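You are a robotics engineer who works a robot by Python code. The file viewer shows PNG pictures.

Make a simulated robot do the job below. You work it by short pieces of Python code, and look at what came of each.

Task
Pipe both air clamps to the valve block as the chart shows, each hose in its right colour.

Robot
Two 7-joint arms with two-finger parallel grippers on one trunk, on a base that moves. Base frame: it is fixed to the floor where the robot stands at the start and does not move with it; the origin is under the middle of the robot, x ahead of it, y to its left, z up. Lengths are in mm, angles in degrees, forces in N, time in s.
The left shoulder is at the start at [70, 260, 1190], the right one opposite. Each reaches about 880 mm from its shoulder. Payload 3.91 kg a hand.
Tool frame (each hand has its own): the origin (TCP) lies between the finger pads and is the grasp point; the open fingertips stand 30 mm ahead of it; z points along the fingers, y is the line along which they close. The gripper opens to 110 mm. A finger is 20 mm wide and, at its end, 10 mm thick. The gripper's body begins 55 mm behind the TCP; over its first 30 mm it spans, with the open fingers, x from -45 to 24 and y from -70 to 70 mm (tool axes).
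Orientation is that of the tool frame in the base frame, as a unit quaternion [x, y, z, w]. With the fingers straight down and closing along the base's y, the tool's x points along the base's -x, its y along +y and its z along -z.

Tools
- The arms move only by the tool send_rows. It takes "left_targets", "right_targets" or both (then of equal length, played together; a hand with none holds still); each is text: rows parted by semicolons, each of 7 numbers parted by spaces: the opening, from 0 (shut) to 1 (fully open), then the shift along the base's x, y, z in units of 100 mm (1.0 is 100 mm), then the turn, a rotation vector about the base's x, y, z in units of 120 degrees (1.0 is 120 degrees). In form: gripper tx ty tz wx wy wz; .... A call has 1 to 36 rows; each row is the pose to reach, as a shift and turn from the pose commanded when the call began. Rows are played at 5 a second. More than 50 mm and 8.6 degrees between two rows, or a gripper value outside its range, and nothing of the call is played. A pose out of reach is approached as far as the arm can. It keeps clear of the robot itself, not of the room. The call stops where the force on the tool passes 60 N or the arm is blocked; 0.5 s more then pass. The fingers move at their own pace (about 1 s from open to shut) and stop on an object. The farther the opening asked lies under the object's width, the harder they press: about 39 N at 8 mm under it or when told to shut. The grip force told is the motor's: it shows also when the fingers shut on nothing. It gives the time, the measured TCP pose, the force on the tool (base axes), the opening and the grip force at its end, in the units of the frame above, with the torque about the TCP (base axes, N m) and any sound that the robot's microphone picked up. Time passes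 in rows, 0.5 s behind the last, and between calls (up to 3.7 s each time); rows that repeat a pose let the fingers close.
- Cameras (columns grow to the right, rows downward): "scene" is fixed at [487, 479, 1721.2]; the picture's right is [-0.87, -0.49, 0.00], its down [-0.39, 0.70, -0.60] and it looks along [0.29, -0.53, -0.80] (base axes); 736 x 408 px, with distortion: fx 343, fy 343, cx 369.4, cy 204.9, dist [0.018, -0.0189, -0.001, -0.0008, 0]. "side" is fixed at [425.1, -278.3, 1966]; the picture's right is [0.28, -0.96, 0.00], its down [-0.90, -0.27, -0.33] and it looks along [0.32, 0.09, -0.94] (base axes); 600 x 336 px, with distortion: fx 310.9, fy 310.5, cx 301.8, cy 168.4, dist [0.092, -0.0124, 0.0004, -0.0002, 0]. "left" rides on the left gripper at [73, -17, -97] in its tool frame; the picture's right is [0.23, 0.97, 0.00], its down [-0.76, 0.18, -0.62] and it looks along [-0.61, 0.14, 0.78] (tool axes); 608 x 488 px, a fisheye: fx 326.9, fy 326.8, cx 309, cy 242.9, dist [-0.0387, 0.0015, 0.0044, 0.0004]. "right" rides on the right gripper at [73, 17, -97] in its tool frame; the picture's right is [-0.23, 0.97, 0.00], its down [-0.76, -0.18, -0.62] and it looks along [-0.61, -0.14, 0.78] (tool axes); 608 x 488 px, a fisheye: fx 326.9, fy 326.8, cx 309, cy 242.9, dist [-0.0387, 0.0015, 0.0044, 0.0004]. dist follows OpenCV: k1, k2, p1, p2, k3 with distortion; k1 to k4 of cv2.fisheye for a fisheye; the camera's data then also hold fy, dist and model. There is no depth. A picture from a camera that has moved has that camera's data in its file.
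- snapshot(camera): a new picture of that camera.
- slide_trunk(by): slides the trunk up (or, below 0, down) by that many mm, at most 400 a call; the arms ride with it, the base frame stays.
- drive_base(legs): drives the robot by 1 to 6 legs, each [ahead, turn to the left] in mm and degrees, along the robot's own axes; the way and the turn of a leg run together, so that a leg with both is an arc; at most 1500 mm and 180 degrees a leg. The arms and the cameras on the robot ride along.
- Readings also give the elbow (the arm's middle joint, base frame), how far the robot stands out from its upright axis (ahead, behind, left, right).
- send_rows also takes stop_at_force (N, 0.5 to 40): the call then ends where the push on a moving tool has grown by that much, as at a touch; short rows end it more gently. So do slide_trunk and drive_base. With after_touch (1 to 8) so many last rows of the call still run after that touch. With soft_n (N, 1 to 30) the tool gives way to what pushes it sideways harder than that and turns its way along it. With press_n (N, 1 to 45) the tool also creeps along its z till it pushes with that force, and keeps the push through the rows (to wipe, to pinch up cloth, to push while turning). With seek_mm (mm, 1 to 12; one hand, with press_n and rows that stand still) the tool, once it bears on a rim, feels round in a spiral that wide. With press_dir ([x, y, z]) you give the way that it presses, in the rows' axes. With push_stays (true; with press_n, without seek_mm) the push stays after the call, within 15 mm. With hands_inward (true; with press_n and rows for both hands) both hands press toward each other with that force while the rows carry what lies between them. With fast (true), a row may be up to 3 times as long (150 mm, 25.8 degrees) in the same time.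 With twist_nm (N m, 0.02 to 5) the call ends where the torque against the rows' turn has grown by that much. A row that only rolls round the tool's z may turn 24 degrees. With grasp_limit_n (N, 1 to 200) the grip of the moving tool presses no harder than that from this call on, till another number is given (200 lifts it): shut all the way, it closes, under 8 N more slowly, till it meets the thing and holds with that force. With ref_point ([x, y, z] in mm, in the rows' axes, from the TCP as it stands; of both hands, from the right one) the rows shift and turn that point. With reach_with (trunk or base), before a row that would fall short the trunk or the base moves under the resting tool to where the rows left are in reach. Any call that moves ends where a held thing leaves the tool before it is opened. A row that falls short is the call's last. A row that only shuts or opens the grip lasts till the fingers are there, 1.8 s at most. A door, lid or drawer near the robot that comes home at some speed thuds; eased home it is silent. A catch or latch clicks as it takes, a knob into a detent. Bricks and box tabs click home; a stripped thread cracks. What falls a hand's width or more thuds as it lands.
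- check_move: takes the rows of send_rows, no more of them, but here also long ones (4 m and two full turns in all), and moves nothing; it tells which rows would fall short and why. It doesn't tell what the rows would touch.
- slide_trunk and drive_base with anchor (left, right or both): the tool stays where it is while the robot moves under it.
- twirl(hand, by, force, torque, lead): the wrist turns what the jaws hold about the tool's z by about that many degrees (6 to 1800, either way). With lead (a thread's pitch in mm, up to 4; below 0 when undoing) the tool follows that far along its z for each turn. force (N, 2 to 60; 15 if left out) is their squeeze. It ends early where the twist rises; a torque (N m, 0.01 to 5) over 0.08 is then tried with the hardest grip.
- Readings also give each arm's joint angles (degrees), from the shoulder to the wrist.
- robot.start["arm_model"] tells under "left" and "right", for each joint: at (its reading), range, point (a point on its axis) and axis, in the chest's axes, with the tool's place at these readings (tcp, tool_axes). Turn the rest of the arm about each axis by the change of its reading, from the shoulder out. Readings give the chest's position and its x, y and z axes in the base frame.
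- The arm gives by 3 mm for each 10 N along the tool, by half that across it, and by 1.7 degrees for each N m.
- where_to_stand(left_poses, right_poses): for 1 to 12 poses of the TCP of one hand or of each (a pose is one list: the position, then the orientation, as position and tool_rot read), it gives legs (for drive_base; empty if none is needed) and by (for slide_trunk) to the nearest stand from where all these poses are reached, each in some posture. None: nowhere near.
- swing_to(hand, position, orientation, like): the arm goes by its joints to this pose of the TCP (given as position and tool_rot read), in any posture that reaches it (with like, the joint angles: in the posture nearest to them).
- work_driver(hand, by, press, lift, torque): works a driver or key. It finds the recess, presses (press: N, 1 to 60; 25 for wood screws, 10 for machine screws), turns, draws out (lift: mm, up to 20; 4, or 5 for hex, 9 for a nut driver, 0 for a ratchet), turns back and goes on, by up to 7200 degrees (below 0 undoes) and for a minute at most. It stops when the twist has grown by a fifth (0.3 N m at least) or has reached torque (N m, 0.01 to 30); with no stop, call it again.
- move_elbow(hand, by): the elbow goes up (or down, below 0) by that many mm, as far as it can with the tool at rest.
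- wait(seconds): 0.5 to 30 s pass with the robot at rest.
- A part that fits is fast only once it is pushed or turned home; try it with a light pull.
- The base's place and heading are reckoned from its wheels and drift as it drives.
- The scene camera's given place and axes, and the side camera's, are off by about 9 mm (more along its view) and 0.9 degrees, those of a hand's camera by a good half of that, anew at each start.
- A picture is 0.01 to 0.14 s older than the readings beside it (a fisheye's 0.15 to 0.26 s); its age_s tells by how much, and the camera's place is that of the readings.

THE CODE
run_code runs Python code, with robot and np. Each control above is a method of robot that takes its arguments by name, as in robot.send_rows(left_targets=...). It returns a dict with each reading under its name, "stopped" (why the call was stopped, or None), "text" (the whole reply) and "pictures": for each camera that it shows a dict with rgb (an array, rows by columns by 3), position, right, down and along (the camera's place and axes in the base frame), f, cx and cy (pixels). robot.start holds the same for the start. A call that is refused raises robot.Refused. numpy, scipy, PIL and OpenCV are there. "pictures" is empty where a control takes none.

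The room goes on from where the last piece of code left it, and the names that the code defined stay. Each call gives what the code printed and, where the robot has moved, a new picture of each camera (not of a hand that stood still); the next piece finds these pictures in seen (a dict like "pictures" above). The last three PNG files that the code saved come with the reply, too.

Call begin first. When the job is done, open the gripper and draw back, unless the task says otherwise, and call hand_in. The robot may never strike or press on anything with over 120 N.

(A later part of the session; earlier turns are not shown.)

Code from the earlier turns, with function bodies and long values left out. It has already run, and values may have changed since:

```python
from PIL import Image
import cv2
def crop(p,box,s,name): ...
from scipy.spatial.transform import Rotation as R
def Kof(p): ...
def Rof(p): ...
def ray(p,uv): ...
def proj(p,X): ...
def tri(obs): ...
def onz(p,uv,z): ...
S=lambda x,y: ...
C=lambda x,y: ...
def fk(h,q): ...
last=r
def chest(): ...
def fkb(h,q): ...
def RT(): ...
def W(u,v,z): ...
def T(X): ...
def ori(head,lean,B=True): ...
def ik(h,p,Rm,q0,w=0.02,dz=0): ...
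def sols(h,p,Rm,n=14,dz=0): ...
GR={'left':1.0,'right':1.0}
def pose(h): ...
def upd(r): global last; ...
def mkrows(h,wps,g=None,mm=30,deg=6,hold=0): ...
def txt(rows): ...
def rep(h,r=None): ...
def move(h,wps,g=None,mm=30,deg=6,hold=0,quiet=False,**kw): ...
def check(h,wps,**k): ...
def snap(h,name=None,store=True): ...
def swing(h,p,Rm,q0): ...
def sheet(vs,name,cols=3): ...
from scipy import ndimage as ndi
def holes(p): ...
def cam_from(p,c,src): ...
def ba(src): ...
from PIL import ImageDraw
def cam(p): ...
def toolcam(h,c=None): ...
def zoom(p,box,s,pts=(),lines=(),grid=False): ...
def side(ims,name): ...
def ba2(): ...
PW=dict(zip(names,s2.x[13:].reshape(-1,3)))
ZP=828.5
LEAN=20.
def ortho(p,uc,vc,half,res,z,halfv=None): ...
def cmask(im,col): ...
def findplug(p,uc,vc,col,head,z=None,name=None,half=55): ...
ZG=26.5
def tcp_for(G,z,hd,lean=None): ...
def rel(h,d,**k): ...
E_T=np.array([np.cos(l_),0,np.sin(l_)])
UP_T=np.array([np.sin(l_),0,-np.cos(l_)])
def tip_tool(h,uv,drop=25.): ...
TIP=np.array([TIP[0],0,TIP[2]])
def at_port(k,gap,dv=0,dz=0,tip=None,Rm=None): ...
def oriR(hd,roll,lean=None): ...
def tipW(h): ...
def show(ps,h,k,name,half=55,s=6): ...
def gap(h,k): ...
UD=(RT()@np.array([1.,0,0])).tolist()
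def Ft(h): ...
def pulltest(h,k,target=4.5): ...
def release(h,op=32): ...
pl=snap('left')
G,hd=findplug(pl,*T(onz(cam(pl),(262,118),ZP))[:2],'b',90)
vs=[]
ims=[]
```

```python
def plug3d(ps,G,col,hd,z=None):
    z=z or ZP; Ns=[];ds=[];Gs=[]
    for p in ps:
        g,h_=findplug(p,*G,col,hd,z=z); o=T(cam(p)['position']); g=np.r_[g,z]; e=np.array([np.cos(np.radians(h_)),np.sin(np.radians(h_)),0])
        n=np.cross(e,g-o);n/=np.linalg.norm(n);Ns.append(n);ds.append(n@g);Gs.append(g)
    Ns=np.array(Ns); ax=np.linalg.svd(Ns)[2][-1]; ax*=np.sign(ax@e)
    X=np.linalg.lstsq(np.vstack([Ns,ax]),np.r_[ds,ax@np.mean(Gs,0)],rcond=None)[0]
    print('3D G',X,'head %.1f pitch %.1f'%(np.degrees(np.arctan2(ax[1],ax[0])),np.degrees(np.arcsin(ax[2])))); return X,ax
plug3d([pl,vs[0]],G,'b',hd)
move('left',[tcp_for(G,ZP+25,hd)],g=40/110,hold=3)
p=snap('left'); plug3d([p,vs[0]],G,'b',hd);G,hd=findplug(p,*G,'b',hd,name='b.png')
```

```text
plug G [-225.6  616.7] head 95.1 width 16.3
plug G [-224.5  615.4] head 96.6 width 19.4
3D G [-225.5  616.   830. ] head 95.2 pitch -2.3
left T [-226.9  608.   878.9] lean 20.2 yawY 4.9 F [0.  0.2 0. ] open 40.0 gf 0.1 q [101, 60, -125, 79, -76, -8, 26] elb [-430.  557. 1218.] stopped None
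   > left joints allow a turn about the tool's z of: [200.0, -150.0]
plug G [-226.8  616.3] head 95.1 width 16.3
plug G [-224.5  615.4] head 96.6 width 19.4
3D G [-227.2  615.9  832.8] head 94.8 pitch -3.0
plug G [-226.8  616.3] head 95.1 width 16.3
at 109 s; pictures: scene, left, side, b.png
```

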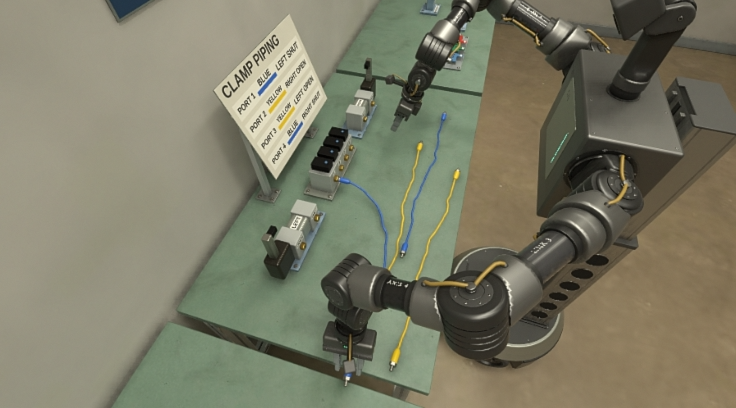

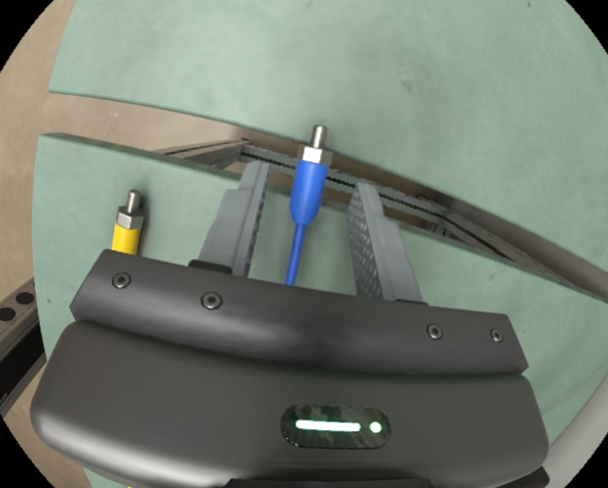

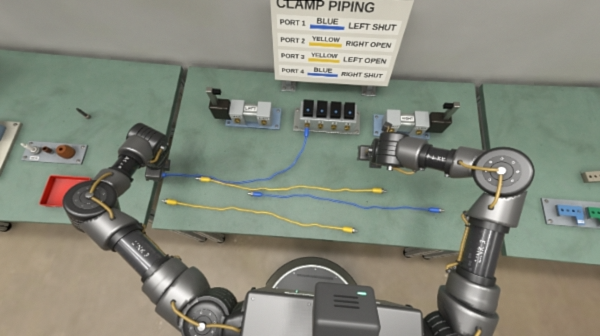

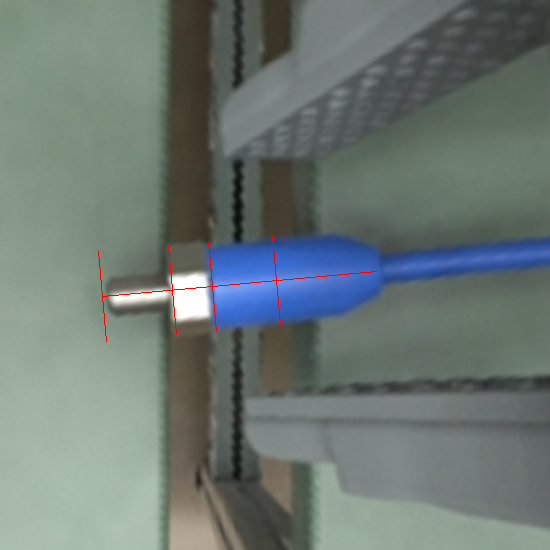

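```python
G_b1L,hd_b1L=G.copy(),hd
rel('left',(0,-20,80))
move('left',[(W(-150,380,980),ori(30,30)),(W(-85,215,930),ori(0,45))],g=1.0)
G=np.array([-235.6,-205.5]);hd=-90
wp=[(W(-220,-190,930),ori(-70,LEAN)),tcp_for(G,ZP+25,hd)]
if 'every' in check('right',wp)['text']:
    move('right',wp,g=38/110,hold=3)
    p=snap('right'); G,hd=findplug(p,*G,'y',hd,name='b.png')
```

```text
left T [-226.1  587.5  960.8] lean 20.3 yawY 4.8 F [ 0.1  0.1 -0.2] open 40.0 gf 0.0 q [115, 58, -129, 85, -84, -3, 30] elb [-434.  558. 1270.] stopped None
   > left joints allow a turn about the tool's z of: [200.0, -140.0]
left T [-83.4 214.1 928.4] lean 44.9 yawY -90.1 F [ 0.1 -0.5 -0.2] open 110.4 gf 0.0 q [101, 32, -122, 107, -48, -41, -21] elb [-314.  420. 1245.] stopped None
   > left joints allow a turn about the tool's z of: [160.0, -210.0]
every row is in reach
right T [-236.9 -194.5  877.4] lean 20.1 yawY 179.7 F [0.7 0.1 0. ] open 38.3 gf 0.0 q [102, 6, -126, 100, -75, 7, 88] elb [-289. -293. 1255.] stopped None
   > right joints allow a turn about the tool's z of: [80.0, -260.0]
plug G [-229.2 -205.6] head -89.9 width 16.6
at 119 s; pictures: scene, right, left, side, b.png
```

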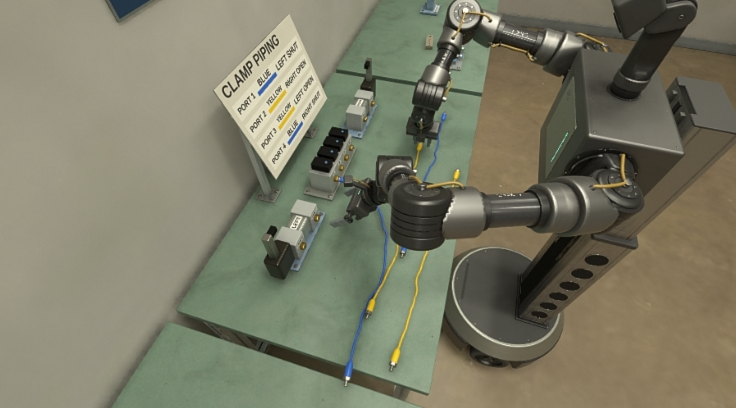

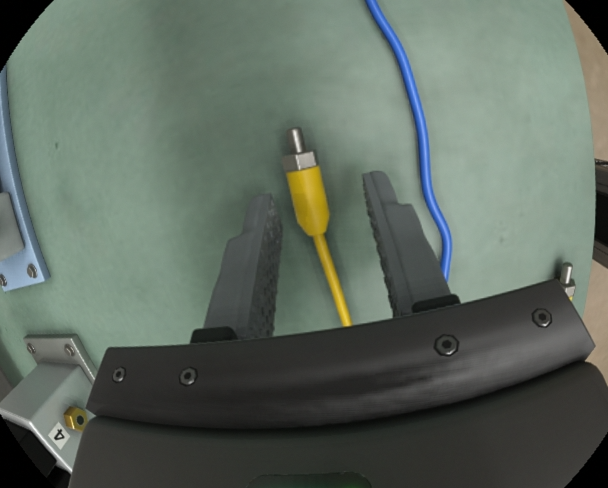

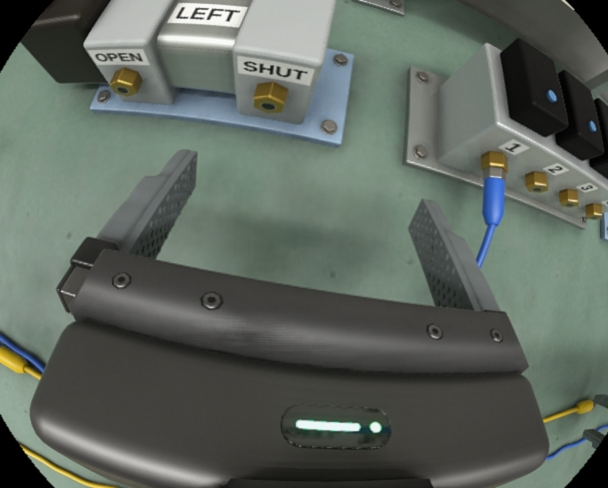

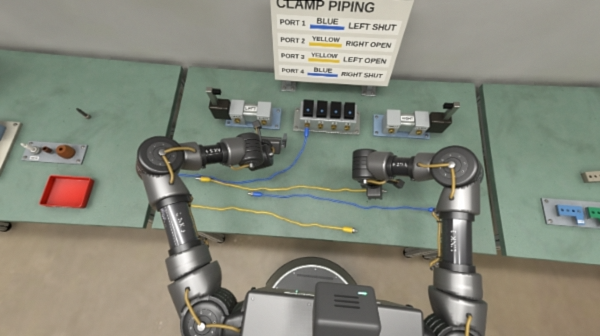

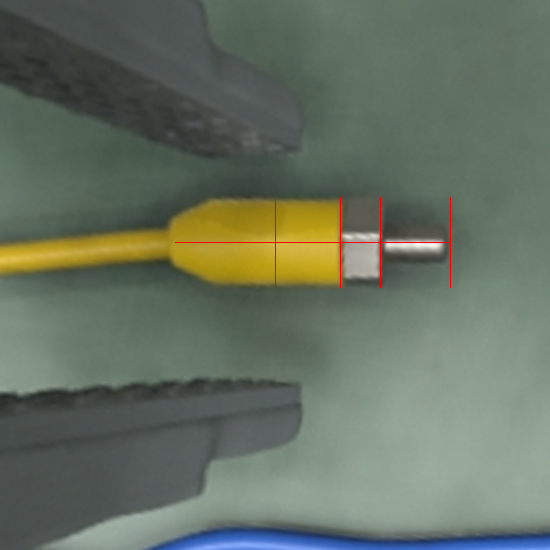

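```python
def held_tip(h,col,name=None):
    p=snap(h); c=toolcam(h); res=.15
    s=62-(np.arange(400)+.5)*res; y=-22+(np.arange(294)+.5)*res
    Sg,Y=np.meshgrid(s,y,indexing='ij'); X=Sg.reshape(-1,1)*E_T+Y.reshape(-1,1)*np.array([0,1,0])-25*UP_T
    uv=proj(c,X).astype(np.float32).reshape(Sg.shape+(2,)); im=cv2.remap(p['rgb'],uv[...,0],uv[...,1],cv2.INTER_CUBIC)
    m=cmask(im,col); cols=(np.abs(y)>4.5)&(np.abs(y)<7); fr=m[:,cols].mean(1); i=np.argmax(np.convolve(fr,np.ones(5)/5,'same')>.5); sf=s[i]
    tip=(sf+21.5)*E_T-25*UP_T; print('front of body',round(sf,1),'TIP',tip)
    if name:
        I=Image.fromarray(im); d=ImageDraw.Draw(I)
        for a in (sf,sf+21.5): d.line([60,(62-a)/res,234,(62-a)/res],fill=(255,0,0))
        d.line([147,0,147,400],fill=(255,0,0)); I.save(name)
    return tip
def grab(h,G,hd,col,lift=(0,0,60)):
    global TIP
    move(h,[tcp_for(G,ZP+5,hd)],mm=8,hold=1,quiet=True)
    pt,Rm=tcp_for(G,ZP-8,hd)
    r=move(h,[(pt,Rm)],mm=1,stop_at_force=2.5)
    z=pose(h)[0][2]; assert r['stopped'] and abs(z-851)<3.5,z
    rel(h,(0,0,1.5),hold=1,quiet=True)
    rel(h,(0,0,0),g=0,hold=6)
    rel(h,lift,mm=12,hold=2)
    TIP=held_tip(h,col,'t.png')
grab('right',G,hd,'y',(0,5,60))
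```

```text
right T [-228.6 -197.3  853. ] lean 20.2 yawY -179.7 F [0.  0.5 1.6] open 38.3 gf 0.1 q [99, 5, -127, 96, -73, 5, 86] elb [-289. -285. 1236.] stopped stopped in row 10 (right hand): the force on the tool changed by as much as was asked; the commanded pose now lies on the row's line, as far along as the tool got
   > right joints allow a turn about the tool's z of: [90.0, -260.0]
   > stopped in row 10 (right hand): the force on the tool changed by as much as was asked; the commanded pose now lies on the row's line, as far along as the tool got
right T [-228.1 -196.1  852.8] lean 20.0 yawY -179.7 F [ 0.5 -0.   0.2] open 15.4 gf 38.4 q [100, 5, -127, 96, -73, 4, 86] elb [-286. -288. 1239.] stopped None
   > right joints allow a turn about the tool's z of: [90.0, -260.0]
right T [-229.9 -192.6  912.1] lean 20.0 yawY -179.7 F [ 0.7  0.  -0.4] open 15.4 gf 39.2 q [108, 5, -126, 101, -73, 11, 88] elb [-299. -292. 1293.] stopped None
   > right joints allow a turn about the tool's z of: [80.0, -260.0]
front of body 22.8 TIP [33.1  0.  38.6]
at 126 s; pictures: scene, right, side, t.png
```

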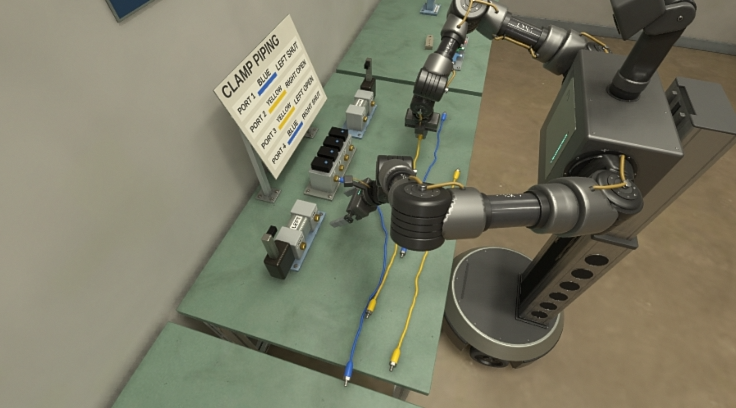

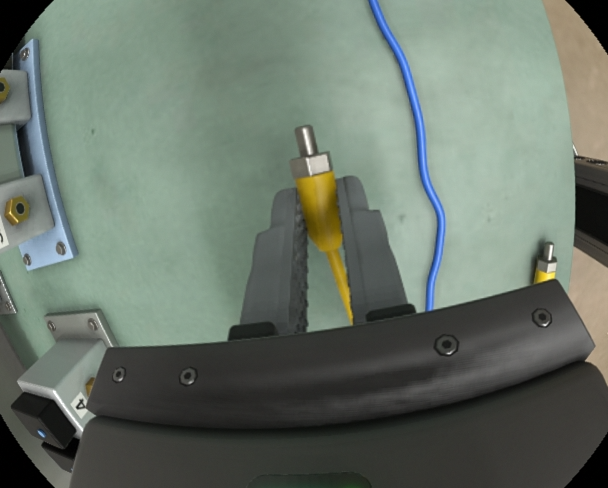

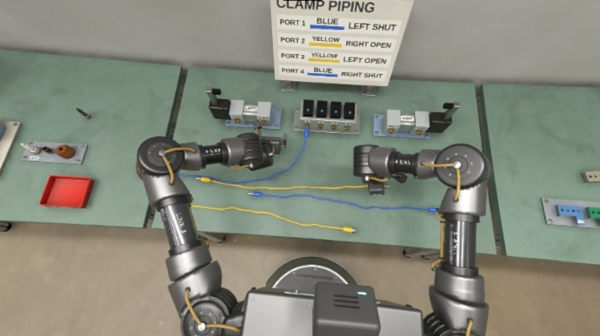

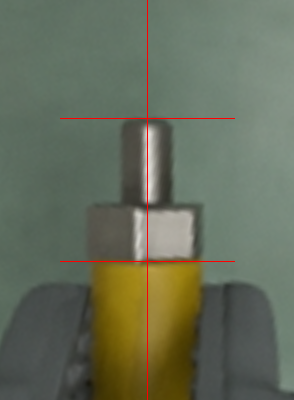

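```python
def toolview(p,h,res=.15,s0=80,n=440):
    c=toolcam(h); s=s0-(np.arange(n)+.5)*res; y=-22.05+(np.arange(294)+.5)*res
    Sg,Y=np.meshgrid(s,y,indexing='ij'); X=Sg.reshape(-1,1)*E_T+Y.reshape(-1,1)*np.array([0,1,0])+(TIP@UP_T)*UP_T
    uv=proj(c,X).astype(np.float32).reshape(Sg.shape+(2,)); im=cv2.remap(p['rgb'],uv[...,0],uv[...,1],cv2.INTER_CUBIC)
    f=im.astype(float); m=((f[...,0]-f[...,2])/(f[...,0]+f[...,2]+10)>.2)&(f[...,0]>f[...,1])&(Sg>TIP@E_T-12)
    lab,k=ndi.label(m); I=Image.fromarray(im); d=ImageDraw.Draw(I); d.line([147,0,147,n],fill=(255,0,0)); out=None
    if k:
        j=np.argmax(ndi.sum(m,lab,range(1,k+1)))+1; yy=Y[lab==j]; lo,hi=np.percentile(yy,[.5,99.5]); out=(lo+hi)/2
        print('port centre in tool y %.1f (width %.1f), face %.1f ahead of tip'%(out,hi-lo,np.percentile(Sg[lab==j],2)-TIP@E_T))
    return I.resize((440,660)),out
def look(h,k,name='a.png',other=True):
    o='left' if h=='right' else 'right'; p=snap(h); I,y=toolview(p,h); ims=[I]; gap(h,k)
    if other:
        q=snap(o); c=cam(q); tw=tipW(h); Rm=pose(h)[1]; uv=proj(c,[tw,PW[k],tw-13.5*Rm@E_T]); m=uv[:2].mean(0).round().astype(int)
        box=(m[0]-33,m[1]-33,m[0]+33,m[1]+33); ims.append(zoom(q,box,10,uv)); print('box',[int(b) for b in box])
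    side(ims,name); return y
Rm=oriR(0,10)
wp=[(W(-150,-165,912),ori(-50,LEAN)),(W(-100,-95,905),oriR(-10,5)),at_port('p3',20,Rm=Rm)]
if 'every' in check('right',wp+[at_port('p3',-20,Rm=Rm)])['text']:
    move('right',wp,mm=20,deg=5,hold=1)
    move('left',[(W(-75,175,925),ori(0,45))],hold=1,g=.5)
    move('right',[at_port('p3',6,Rm=Rm)],mm=5,hold=2)
    look('right','p3')
```

```text
every row is in reach
right T [-68.9 -33.1 898.5] lean 22.2 yawY -89.9 F [-0.8  0.3 -1.1] open 15.4 gf 39.5 q [100, -1, -124, 72, -46, 3, -12] elb [-289. -249. 1242.] stopped None
   > right joints allow a turn about the tool's z of: [220.0, -170.0]
left T [-75.7 175.3 924.7] lean 44.9 yawY -90.1 F [-0.2 -0.7  0.1] open 55.0 gf 0.1 q [100, 26, -120, 104, -51, -41, -17] elb [-294.  384. 1240.] stopped None
   > left joints allow a turn about the tool's z of: [170.0, -210.0]
right T [-55.2 -31.3 898.4] lean 22.2 yawY -90.0 F [ 1.  -0.7  0. ] open 15.4 gf 38.9 q [99, -2, -124, 67, -45, 5, -15] elb [-285. -241. 1236.] stopped None
   > right joints allow a turn about the tool's z of: [310.0, -170.0]
port centre in tool y -0.5 (width 20.4), face 6.1 ahead of tip
tip rel. port [-6.1  1.9  0.4]
box [515, 171, 581, 237]
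at 133 s; pictures: scene, right, left, side, a.png
```

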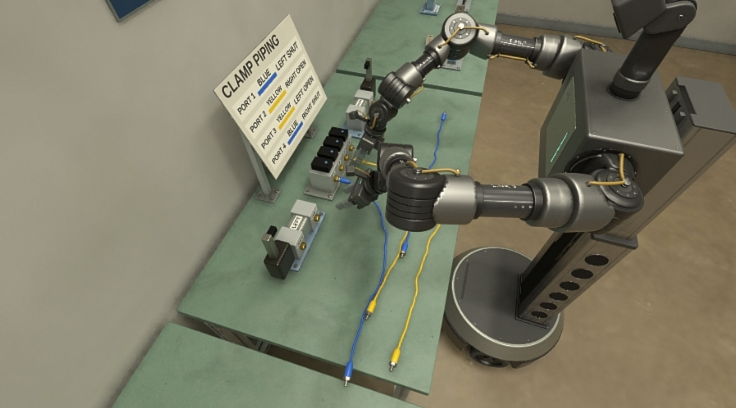

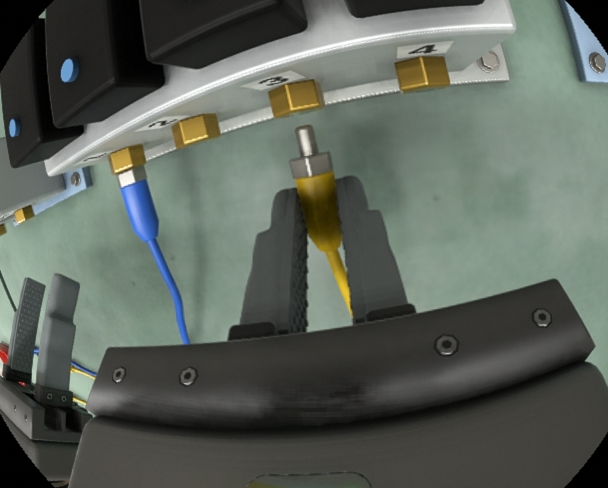

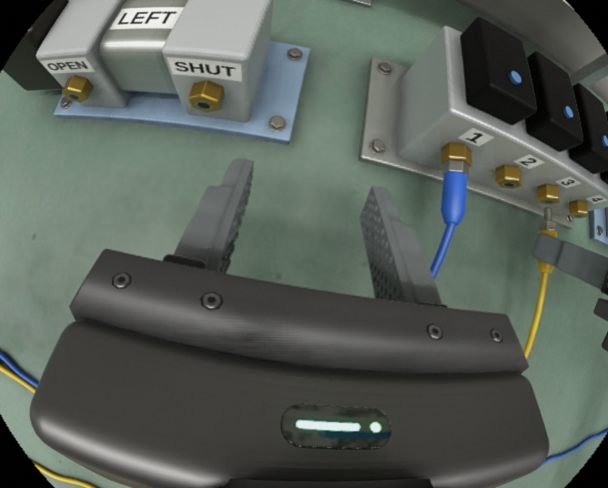

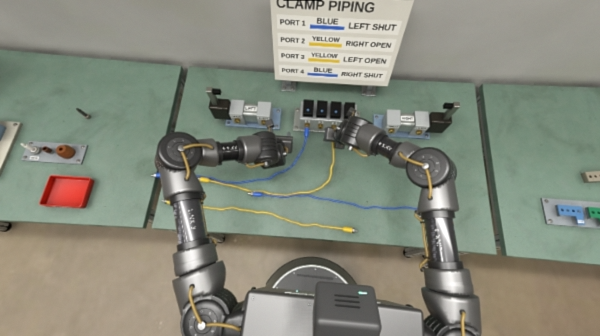

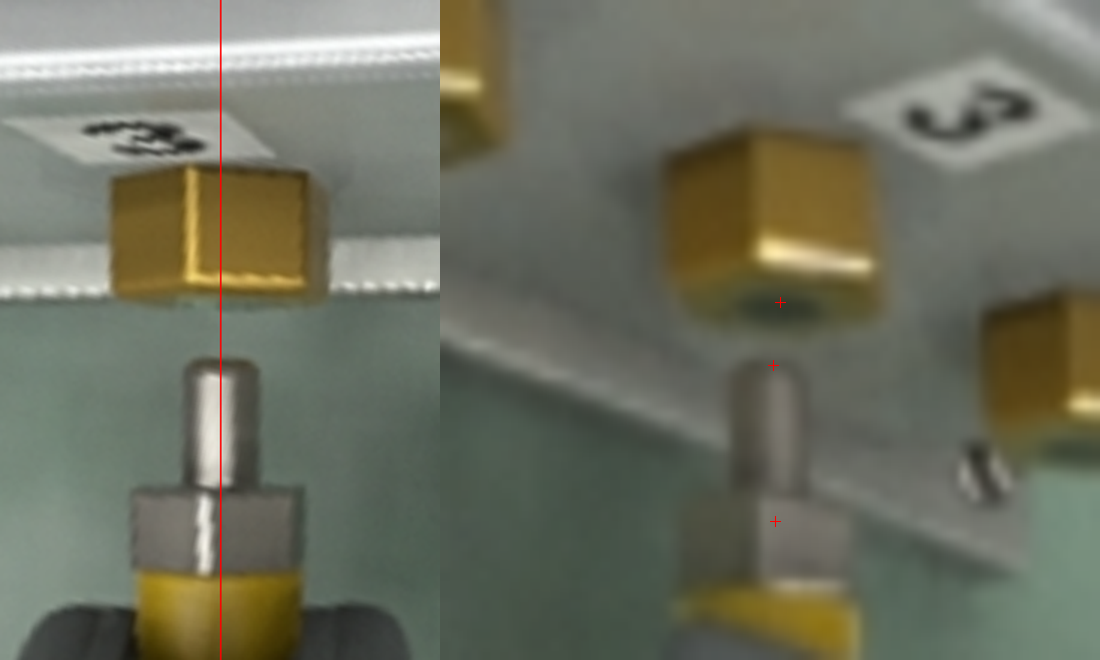

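```python
def insert(h,k):
    rel(h,(20,0,0),mm=1,stop_at_force=8); d=gap(h,k)
    if d[0]<4: print('ON RIM?'); return False
    r=rel(h,(0,0,0),hold=9,press_n=22,press_dir=UD); d=gap(h,k)
    F,d=pulltest(h,k)
    return F[0]>4 and d[0]>10.5
rel('right',(0,0,.7),quiet=True)
ok=insert('right','p3'); print(ok)
look('right','p3')
```

```text
right T [-41.3 -33.5 899.1] lean 22.2 yawY -90.0 F [ 0.3 -0.3  0.5] open 15.4 gf 39.1 q [98, -3, -125, 62, -45, 8, -17] elb [-286. -237. 1230.] stopped stopped in row 17 (right hand): the force on the tool changed by as much as was asked; the commanded pose now lies on the row's line, as far along as the tool got
   > right joints allow a turn about the tool's z of: [330.0, -170.0]
   > stopped in row 17 (right hand): the force on the tool changed by as much as was asked; the commanded pose now lies on the row's line, as far along as the tool got
tip rel. port [ 7.8 -0.4  1.1]
right T [-36.5 -34.1 900.3] lean 21.2 yawY -90.0 F [-20.2  -3.    1. ] open 15.4 gf 39.1 q [98, -4, -125, 58, -45, 12, -19] elb [-287. -223. 1228.] stopped None
   > right joints allow a turn about the tool's z of: [340.0, -170.0]
   > heard: snap
tip rel. port [12.1 -0.9  1.5]
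[-10.5   0.1  -0.5] tip rel. port [12.2 -1.   1.6]
[ 2.1  0.6 -0.2] tip rel. port [13.4 -0.1  1.9]
[ 4.7  0.7 -0.2] tip rel. port [13.4 -0.1  1.9]
True
port centre in tool y -0.6 (width 20.9), face -11.8 ahead of tip
tip rel. port [13.4 -0.1  1.9]
box [516, 160, 582, 226]
at 143 s; pictures: scene, right, side, a.png
```

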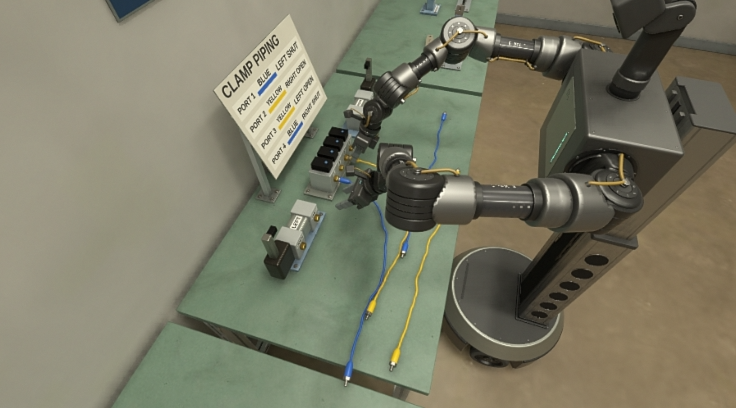

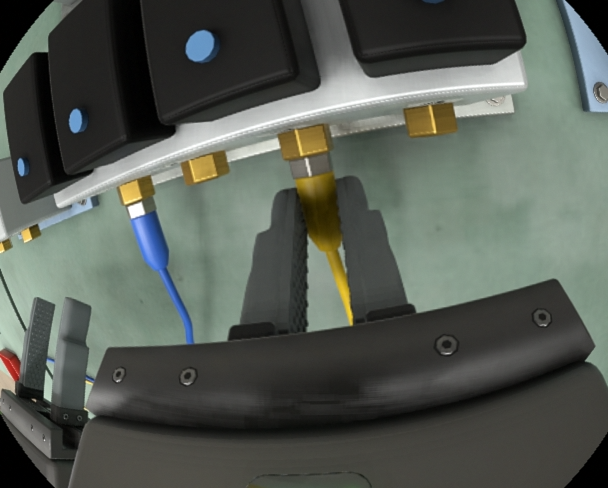

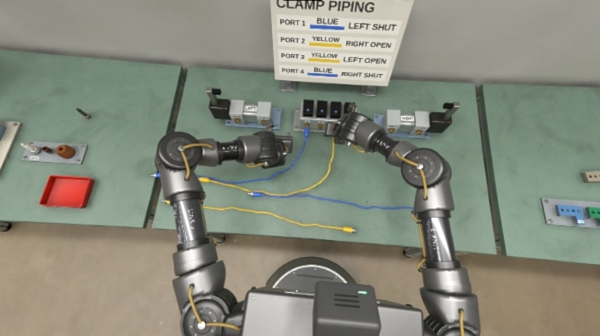

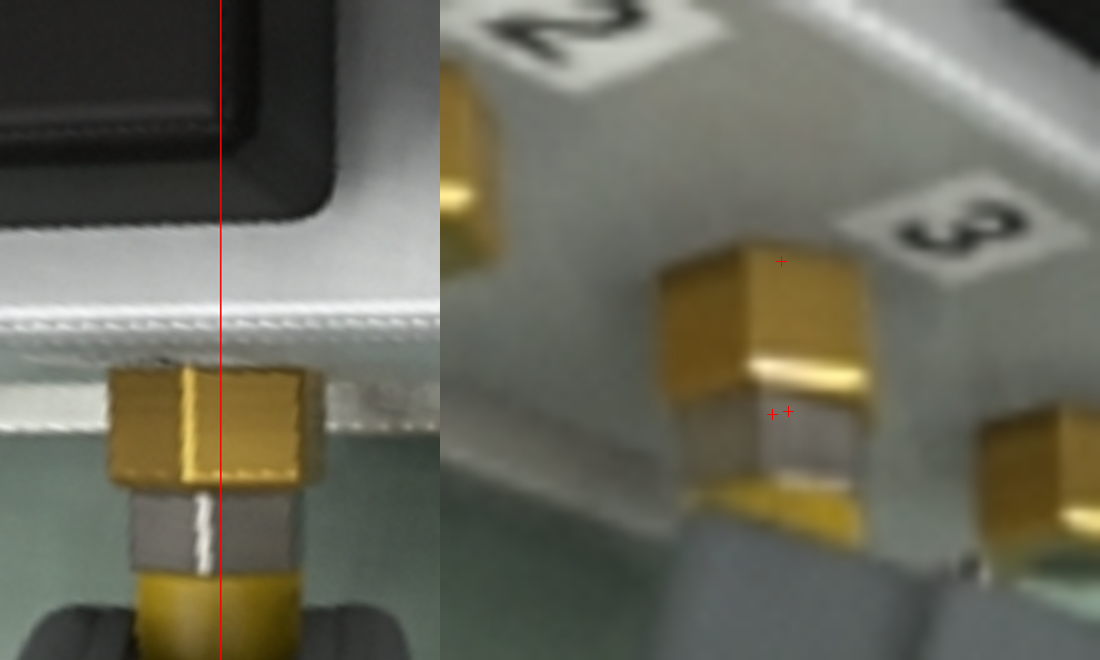

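```python
release('right')
move('right',[(W(-130,-120,970),ori(-10,LEAN)),(W(-280,-400,920),ori(-88,LEAN))],g=38/110,hold=2)
pr=snap('right')
move('left',[(W(-130,200,960),ori(10,30))],quiet=True)
wp=[(W(-270,245,915),ori(90,LEAN))]
if 'every' in check('left',wp)['text']:
    move('left',wp,g=38/110,hold=2)
pl=snap('left')
```

```text
right T [-36.5 -32.1 898.8] lean 22.4 yawY -89.9 F [-0.6  0.1  0.2] open 32.2 gf 0.1 q [98, -3, -125, 61, -45, 8, -18] elb [-286. -234. 1230.] stopped None
   > right joints allow a turn about the tool's z of: [340.0, -170.0]
right T [-57.  -41.9 950.4] lean 22.5 yawY -89.9 F [-0.3  0.3  0.2] open 32.2 gf 0.0 q [104, 1, -121, 71, -49, 7, -14] elb [-290. -257. 1271.] stopped None
   > right joints allow a turn about the tool's z of: [210.0, -170.0]
right T [-277.7 -400.6  918.8] lean 19.7 yawY -178.0 F [-0.3  0.1  0.6] open 38.3 gf 0.0 q [111, 38, -131, 117, -77, -4, 71] elb [-368. -490. 1291.] stopped None
   > right joints allow a turn about the tool's z of: [100.0, -240.0]
every row is in reach
left T [-268.   245.8  913.5] lean 19.5 yawY 0.0 F [-0.3  0.2  0.4] open 37.9 gf 0.1 q [110, 19, -129, 118, -73, 5, 93] elb [-295.  348. 1302.] stopped None
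   > left joints allow a turn about the tool's z of: [260.0, -80.0]
at 155 s; pictures: scene, right, left, side
```

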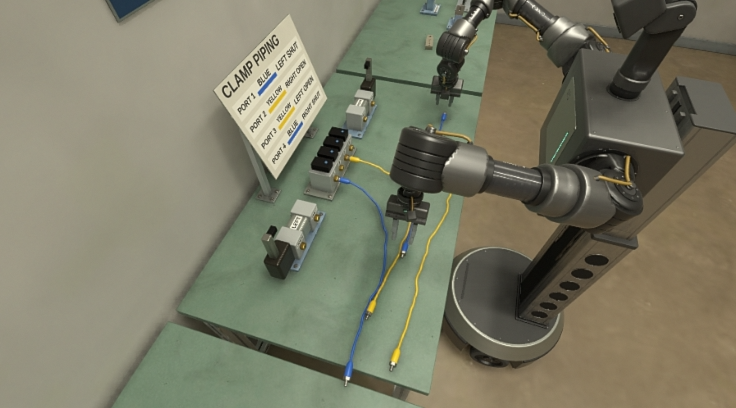

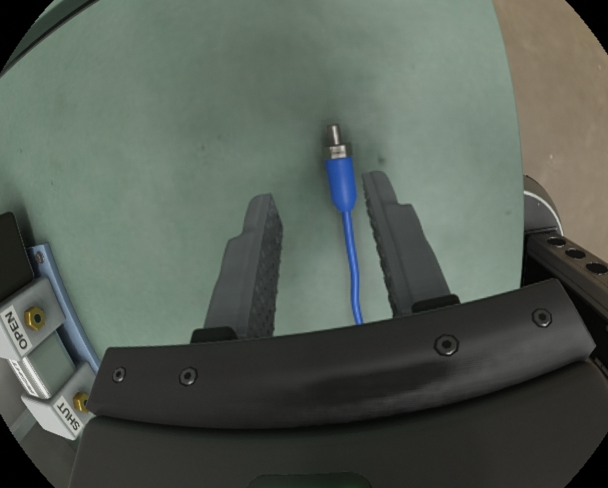

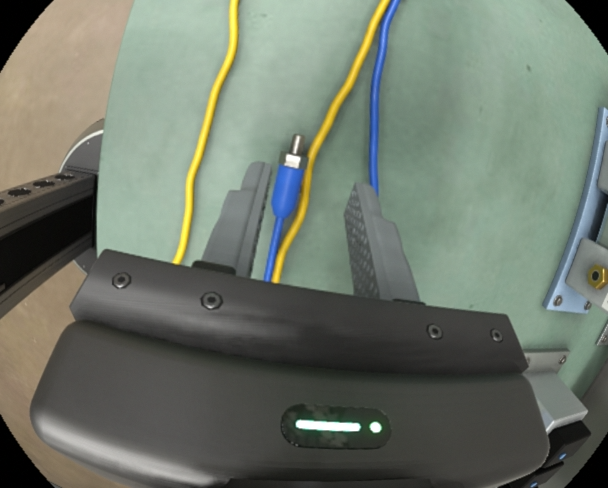

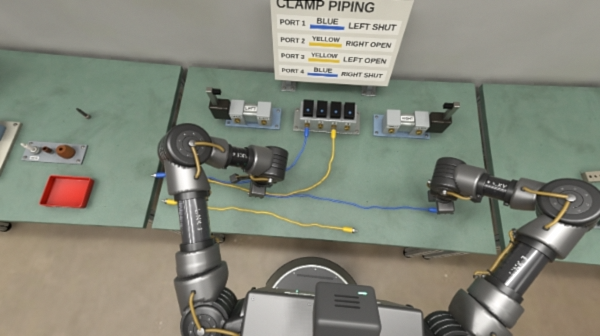

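```python
G=T(onz(cam(pr),(341,180),ZP))[:2]; G,hd=findplug(pr,*G,'b',-90)
move('right',[tcp_for(G,ZP+25,hd)],hold=2)
p=snap('right'); G,hd=findplug(p,*G,'b',hd,name='b.png')
grab('right',G,hd,'b',(0,0,25))
TIPS={'right':TIP.copy()}
rel('right',(-10,-175,0),mm=12,hold=2)
wp=[(W(-280,75,915),oriR(90,0))]
if 'every' in check('left',wp)['text']: move('left',wp,hold=2)
pl=snap('left')
```

```text
plug G [-287.9 -409.8] head -91.0 width 16.2
right T [-288.7 -399.3  880.1] lean 20.1 yawY 179.0 F [-0.4  1.1 -0.2] open 38.3 gf 0.0 q [106, 37, -132, 117, -75, -7, 76] elb [-362. -484. 1263.] stopped None
   > right joints allow a turn about the tool's z of: [90.0, -250.0]
plug G [-287.6 -410. ] head -90.8 width 16.4
right T [-286.2 -400.7  851.2] lean 20.1 yawY 179.4 F [0.  0.2 0.7] open 38.3 gf 0.0 q [102, 36, -132, 114, -74, -10, 74] elb [-350. -484. 1244.] stopped stopped in row 9 (right hand): the force on the tool changed by as much as was asked; the commanded pose now lies on the row's line, as far along as the tool got
   > right joints allow a turn about the tool's z of: [100.0, -240.0]
   > stopped in row 9 (right hand): the force on the tool changed by as much as was asked; the commanded pose now lies on the row's line, as far along as the tool got
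right T [-287.7 -401.2  852.9] lean 20.1 yawY 179.4 F [-0.1  0.  -0.1] open 15.6 gf 39.1 q [102, 37, -132, 114, -74, -10, 74] elb [-354. -486. 1241.] stopped None
   > right joints allow a turn about the tool's z of: [100.0, -240.0]
right T [-286.5 -400.2  878.6] lean 20.1 yawY 179.4 F [ 0.7  0.3 -0.5] open 15.6 gf 39.1 q [106, 37, -131, 116, -76, -8, 74] elb [-360. -487. 1256.] stopped None
   > right joints allow a turn about the tool's z of: [90.0, -240.0]
front of body 21.7 TIP [32.1  0.  38.3]
right T [-296.2 -575.9  878.4] lean 20.1 yawY 179.4 F [ 0.6 -0.5 -0.5] open 15.6 gf 39.6 q [108, 60, -134, 102, -74, -12, 39] elb [-469. -589. 1242.] stopped None
   > right joints allow a turn about the tool's z of: [130.0, -210.0]
every row is in reach
left T [-281.1   76.3  912.2] lean 19.9 yawY -0.1 F [ 0.3  0.3 -0.7] open 37.9 gf 0.1 q [109, -5, -123, 105, -72, 16, 105] elb [-290.  180. 1298.] stopped None
   > left joints allow a turn about the tool's z of: [280.0, -70.0]
at 169 s; pictures: scene, right, left, side, b.png, t.png
```

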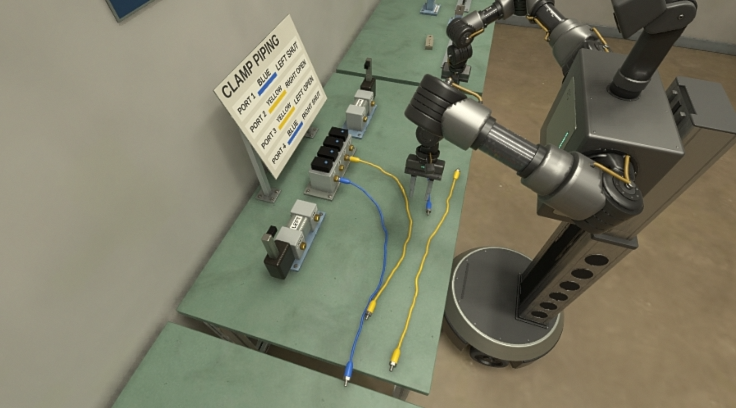

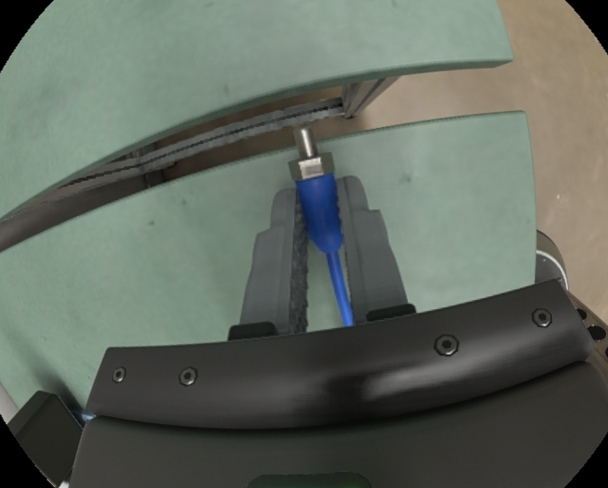

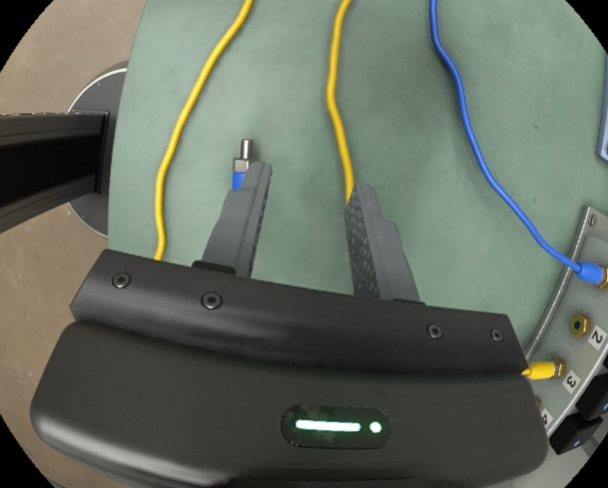

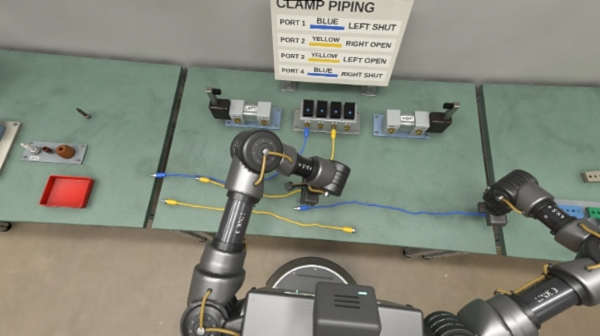

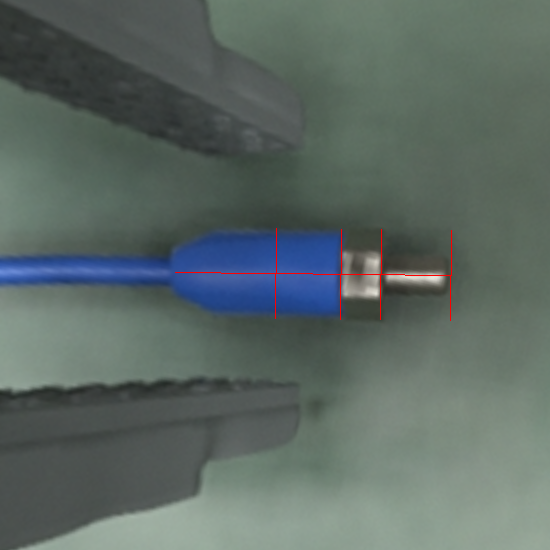

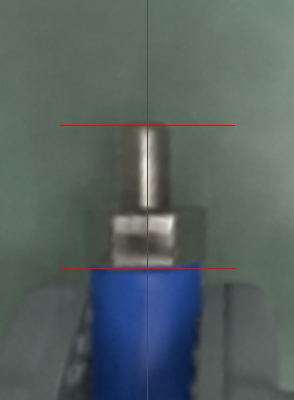

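```python
t=T(onz(cam(pl),(247,139),ZP)); b=T(onz(cam(pl),(242,172),ZP)); print(t,b)
hd=np.degrees(np.arctan2(t[1]-b[1],t[0]-b[0])); e=(t-b)[:2]/np.linalg.norm((t-b)[:2]); G=t[:2]-35*e; print(G,hd)
wp=[tcp_for(G,ZP+25,hd)]
if 'every' in check('left',wp+[tcp_for(G,ZP-5,hd)])['text']:
    move('left',wp,hold=2)
    p=snap('left'); G,hd=findplug(p,*G,'b',hd,name='b.png')
```

```text
[-320.8  102.4  828.5] [-320.1   80.8  828.5]
[-319.6   67.4] 92.02774817277977
every row is in reach
left T [-316.9   56.7  880.4] lean 20.1 yawY 2.0 F [ 0.6  0.2 -1.4] open 37.9 gf 0.1 q [104, -9, -122, 107, -72, 12, 114] elb [-293.  156. 1270.] stopped None
   > left joints allow a turn about the tool's z of: [250.0, -60.0]
plug G [-327.7   65. ] head 100.1 width 16.0
at 174 s; pictures: scene, left, side, b.png
```

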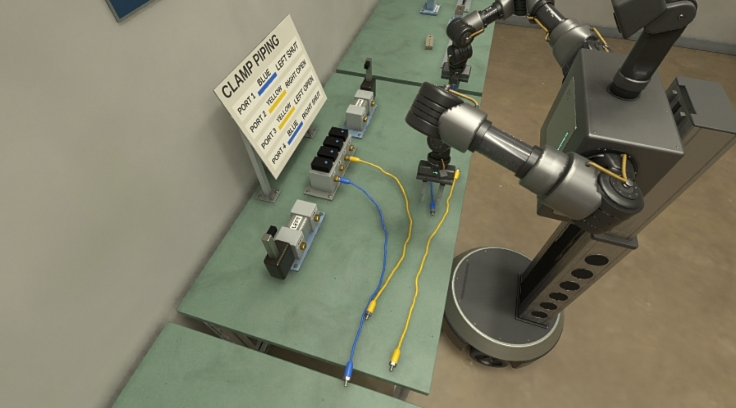

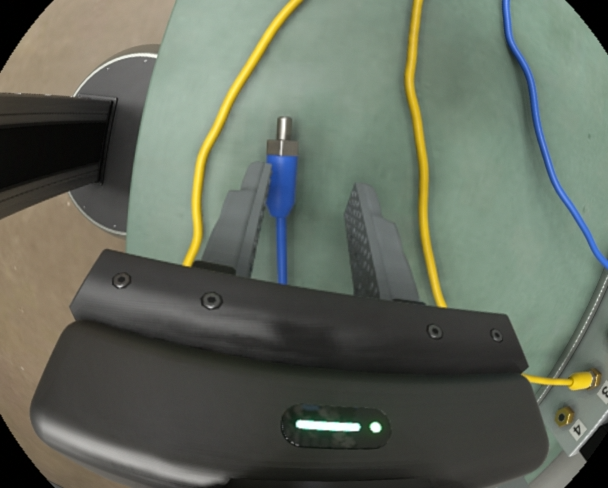

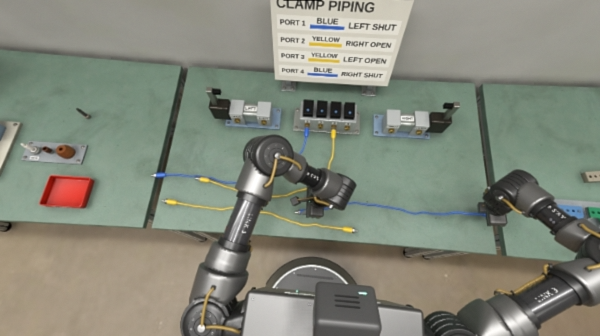

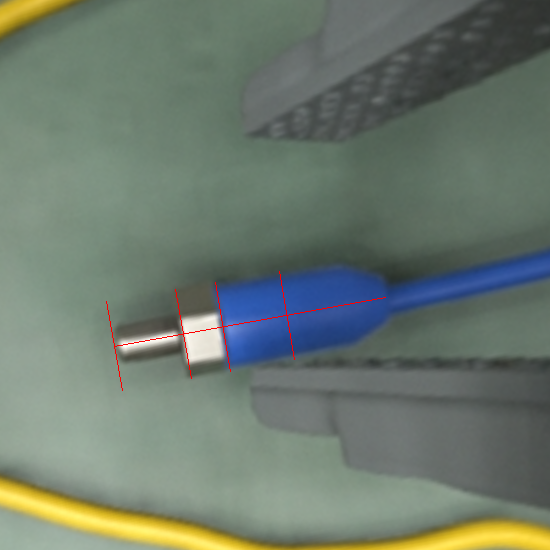

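```python
wp=[tcp_for(G,ZP+25,hd)]
if 'every' in check('left',wp+[tcp_for(G,ZP-5,hd)])['text']:
    move('left',wp,hold=2)
    p=snap('left'); G,hd=findplug(p,*G,'b',hd)
    upd(robot.wait(seconds=2))
    p=snap('left'); G,hd=findplug(p,*G,'b',hd,name='b.png')
```

```text
every row is in reach
left T [-326.4   55.4  877.9] lean 20.2 yawY 10.2 F [-0.3  0.2  0.2] open 37.9 gf 0.1 q [103, -8, -122, 107, -72, 14, 122] elb [-288.  163. 1264.] stopped None
   > left joints allow a turn about the tool's z of: [270.0, -50.0]
plug G [-331.    64.1] head 101.0 width 16.1
plug G [-330.3   64.8] head 100.5 width 16.2
at 177 s; pictures: scene, left, side, b.png
```

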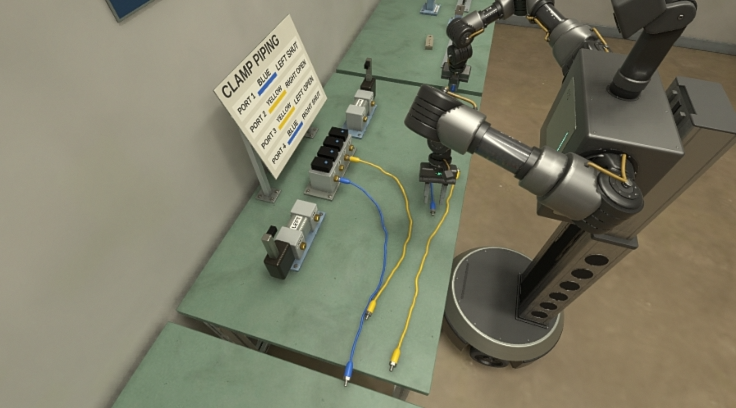

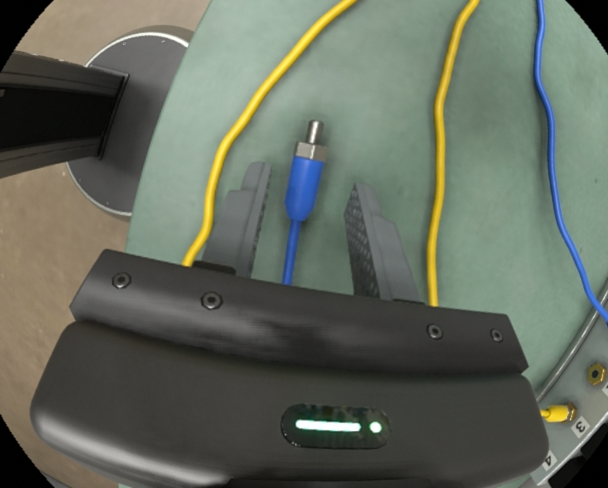

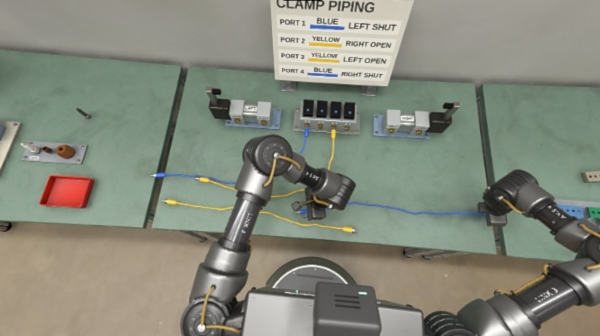

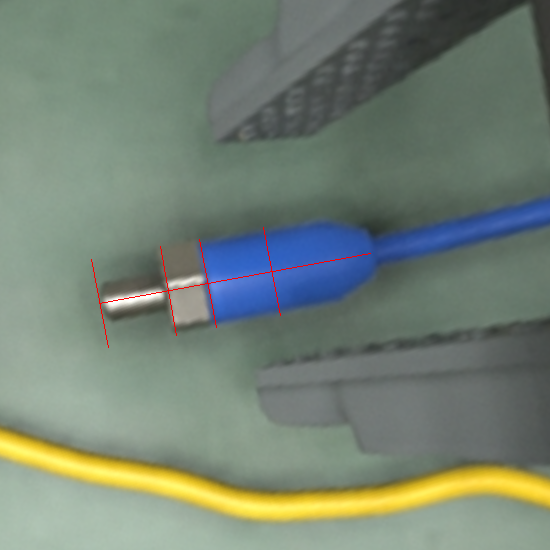

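```python
grab('left',G,hd,'b',(2,-8,40))
TIPS['left']=TIP.copy()
def check2(wl,wr,**k):
    a,b=rows2(wl,wr,**k); r=robot.check_move(left_targets=txt(a),right_targets=txt(b)); print(r['text']); return r
def rows2(wl,wr,n=10,hold=0):
    out=[]
    for h,wps in(('left',wl),('right',wr)):
        p0,R0=pose(h);pp,RP=p0,R0;rows=[]
        for p,Rm in wps:
            rv=R.from_matrix(Rm@RP.T).as_rotvec()
            for i in range(1,n+1):
                pi=pp+(p-pp)*i/n;Ri=R.from_rotvec(rv*i/n).as_matrix()@RP
                rows.append([GR[h],*((pi-p0)/100),*(np.degrees(R.from_matrix(Ri@R0.T).as_rotvec())/120)])
            pp,RP=p,Rm
        out.append(rows+[rows[-1]]*hold)
    return out
def move2(wl,wr,**k):
    a,b=rows2(wl,wr,**k); r=upd(robot.send_rows(left_targets=txt(a),right_targets=txt(b))); rep('left');rep('right',r); return r
RmL=oriR(0,-25)
wl=[(W(-230,10,920),oriR(65,-5)),(W(-140,-45,915),oriR(25,-15)),at_port('p4',25,Rm=RmL,tip=TIPS['left'])]
wr=[(W(-230,-510,910),ori(-60,LEAN)),(W(-160,-430,915),ori(-25,LEAN)),(W(-90,-350,915),ori(0,LEAN))]
check2(wl+[at_port('p4',-20,Rm=RmL,tip=TIPS['left'])],wr+wr[-1:],n=9)
```

```text
left T [-328.9   53.8  851. ] lean 20.0 yawY 10.6 F [ 0.8 -0.4  0.9] open 37.9 gf 0.1 q [100, -9, -123, 105, -71, 12, 121] elb [-285.  158. 1240.] stopped stopped in row 11 (left hand): the force on the tool changed by as much as was asked; the commanded pose now lies on the row's line, as far along as the tool got
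   > left joints allow a turn about the tool's z of: [250.0, -50.0]
   > stopped in row 11 (left hand): the force on the tool changed by as much as was asked; the commanded pose now lies on the row's line, as far along as the tool got
left T [-328.9   55.3  852.6] lean 20.0 yawY 10.7 F [-0.6  0.   0.4] open 15.4 gf 38.7 q [100, -9, -123, 105, -71, 12, 121] elb [-286.  155. 1244.] stopped None
   > left joints allow a turn about the tool's z of: [250.0, -50.0]
left T [-329.    46.6  893.8] lean 20.0 yawY 10.7 F [-0.2 -0.6 -0.5] open 15.4 gf 39.6 q [104, -9, -119, 107, -73, 16, 122] elb [-293.  157. 1272.] stopped None
   > left joints allow a turn about the tool's z of: [260.0, -50.0]
front of body 22.9 TIP [33.2  0.  38.7]
every row is in reach
at 184 s; pictures: scene, left, side, t.png
```

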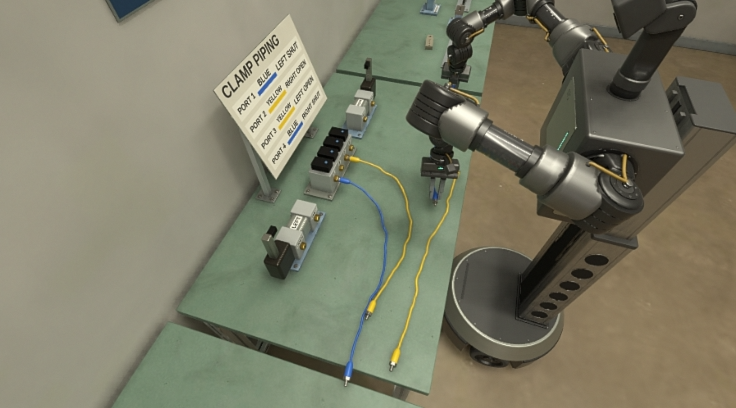

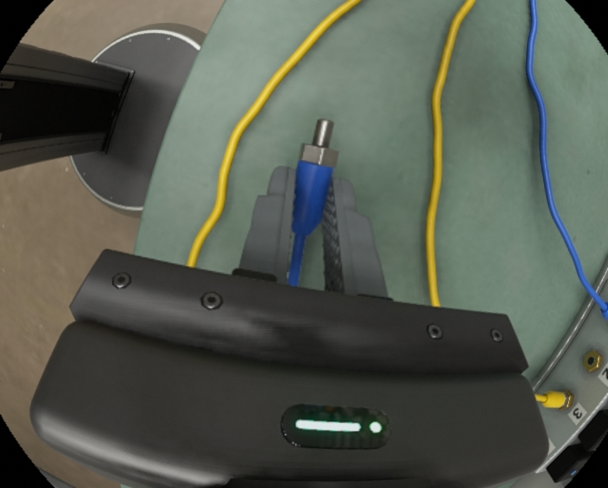

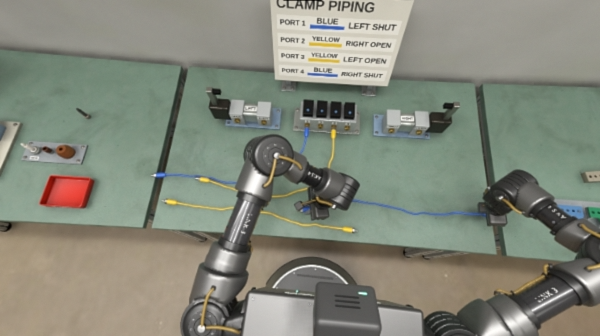

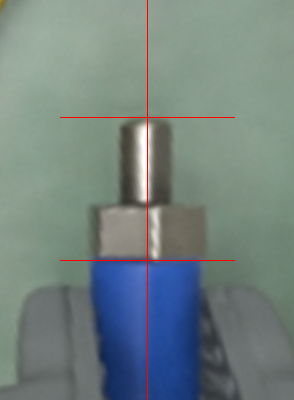

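```python
move2(wl,wr,n=11,hold=2)
TIP=TIPS['left']
move('left',[at_port('p4',6,Rm=RmL)],mm=5,hold=2)
look('left','p4')
```

```text
left T [-74.  -68.1 895.2] lean 31.8 yawY -90.3 F [-0.7  0.6  1. ] open 15.4 gf 38.8 q [98, 0, -125, 73, -30, 0, -4] elb [-276.  215. 1231.] stopped None
right T [ -91.1 -349.4  914. ] lean 20.4 yawY -89.9 F [ 0.3 -0.2 -0.1] open 15.6 gf 39.4 q [104, 36, -124, 88, -52, -4, -40] elb [-356. -479. 1255.] stopped None
   > left joints allow a turn about the tool's z of: [180.0, -260.0]
   > right joints allow a turn about the tool's z of: [220.0, -140.0]
left T [-54.  -70.2 895.8] lean 31.5 yawY -90.0 F [ 0.3 -0.1  0.9] open 15.4 gf 39.0 q [97, -2, -125, 67, -30, 5, -6] elb [-274.  204. 1224.] stopped None
   > left joints allow a turn about the tool's z of: [180.0, -270.0]
port centre in tool y 0.7 (width 22.0), face 5.5 ahead of tip
tip rel. port [-4.2 -0.4 -0.8]
box [-41, 163, 25, 229]
at 193 s; pictures: scene, right, left, side, a.png
```

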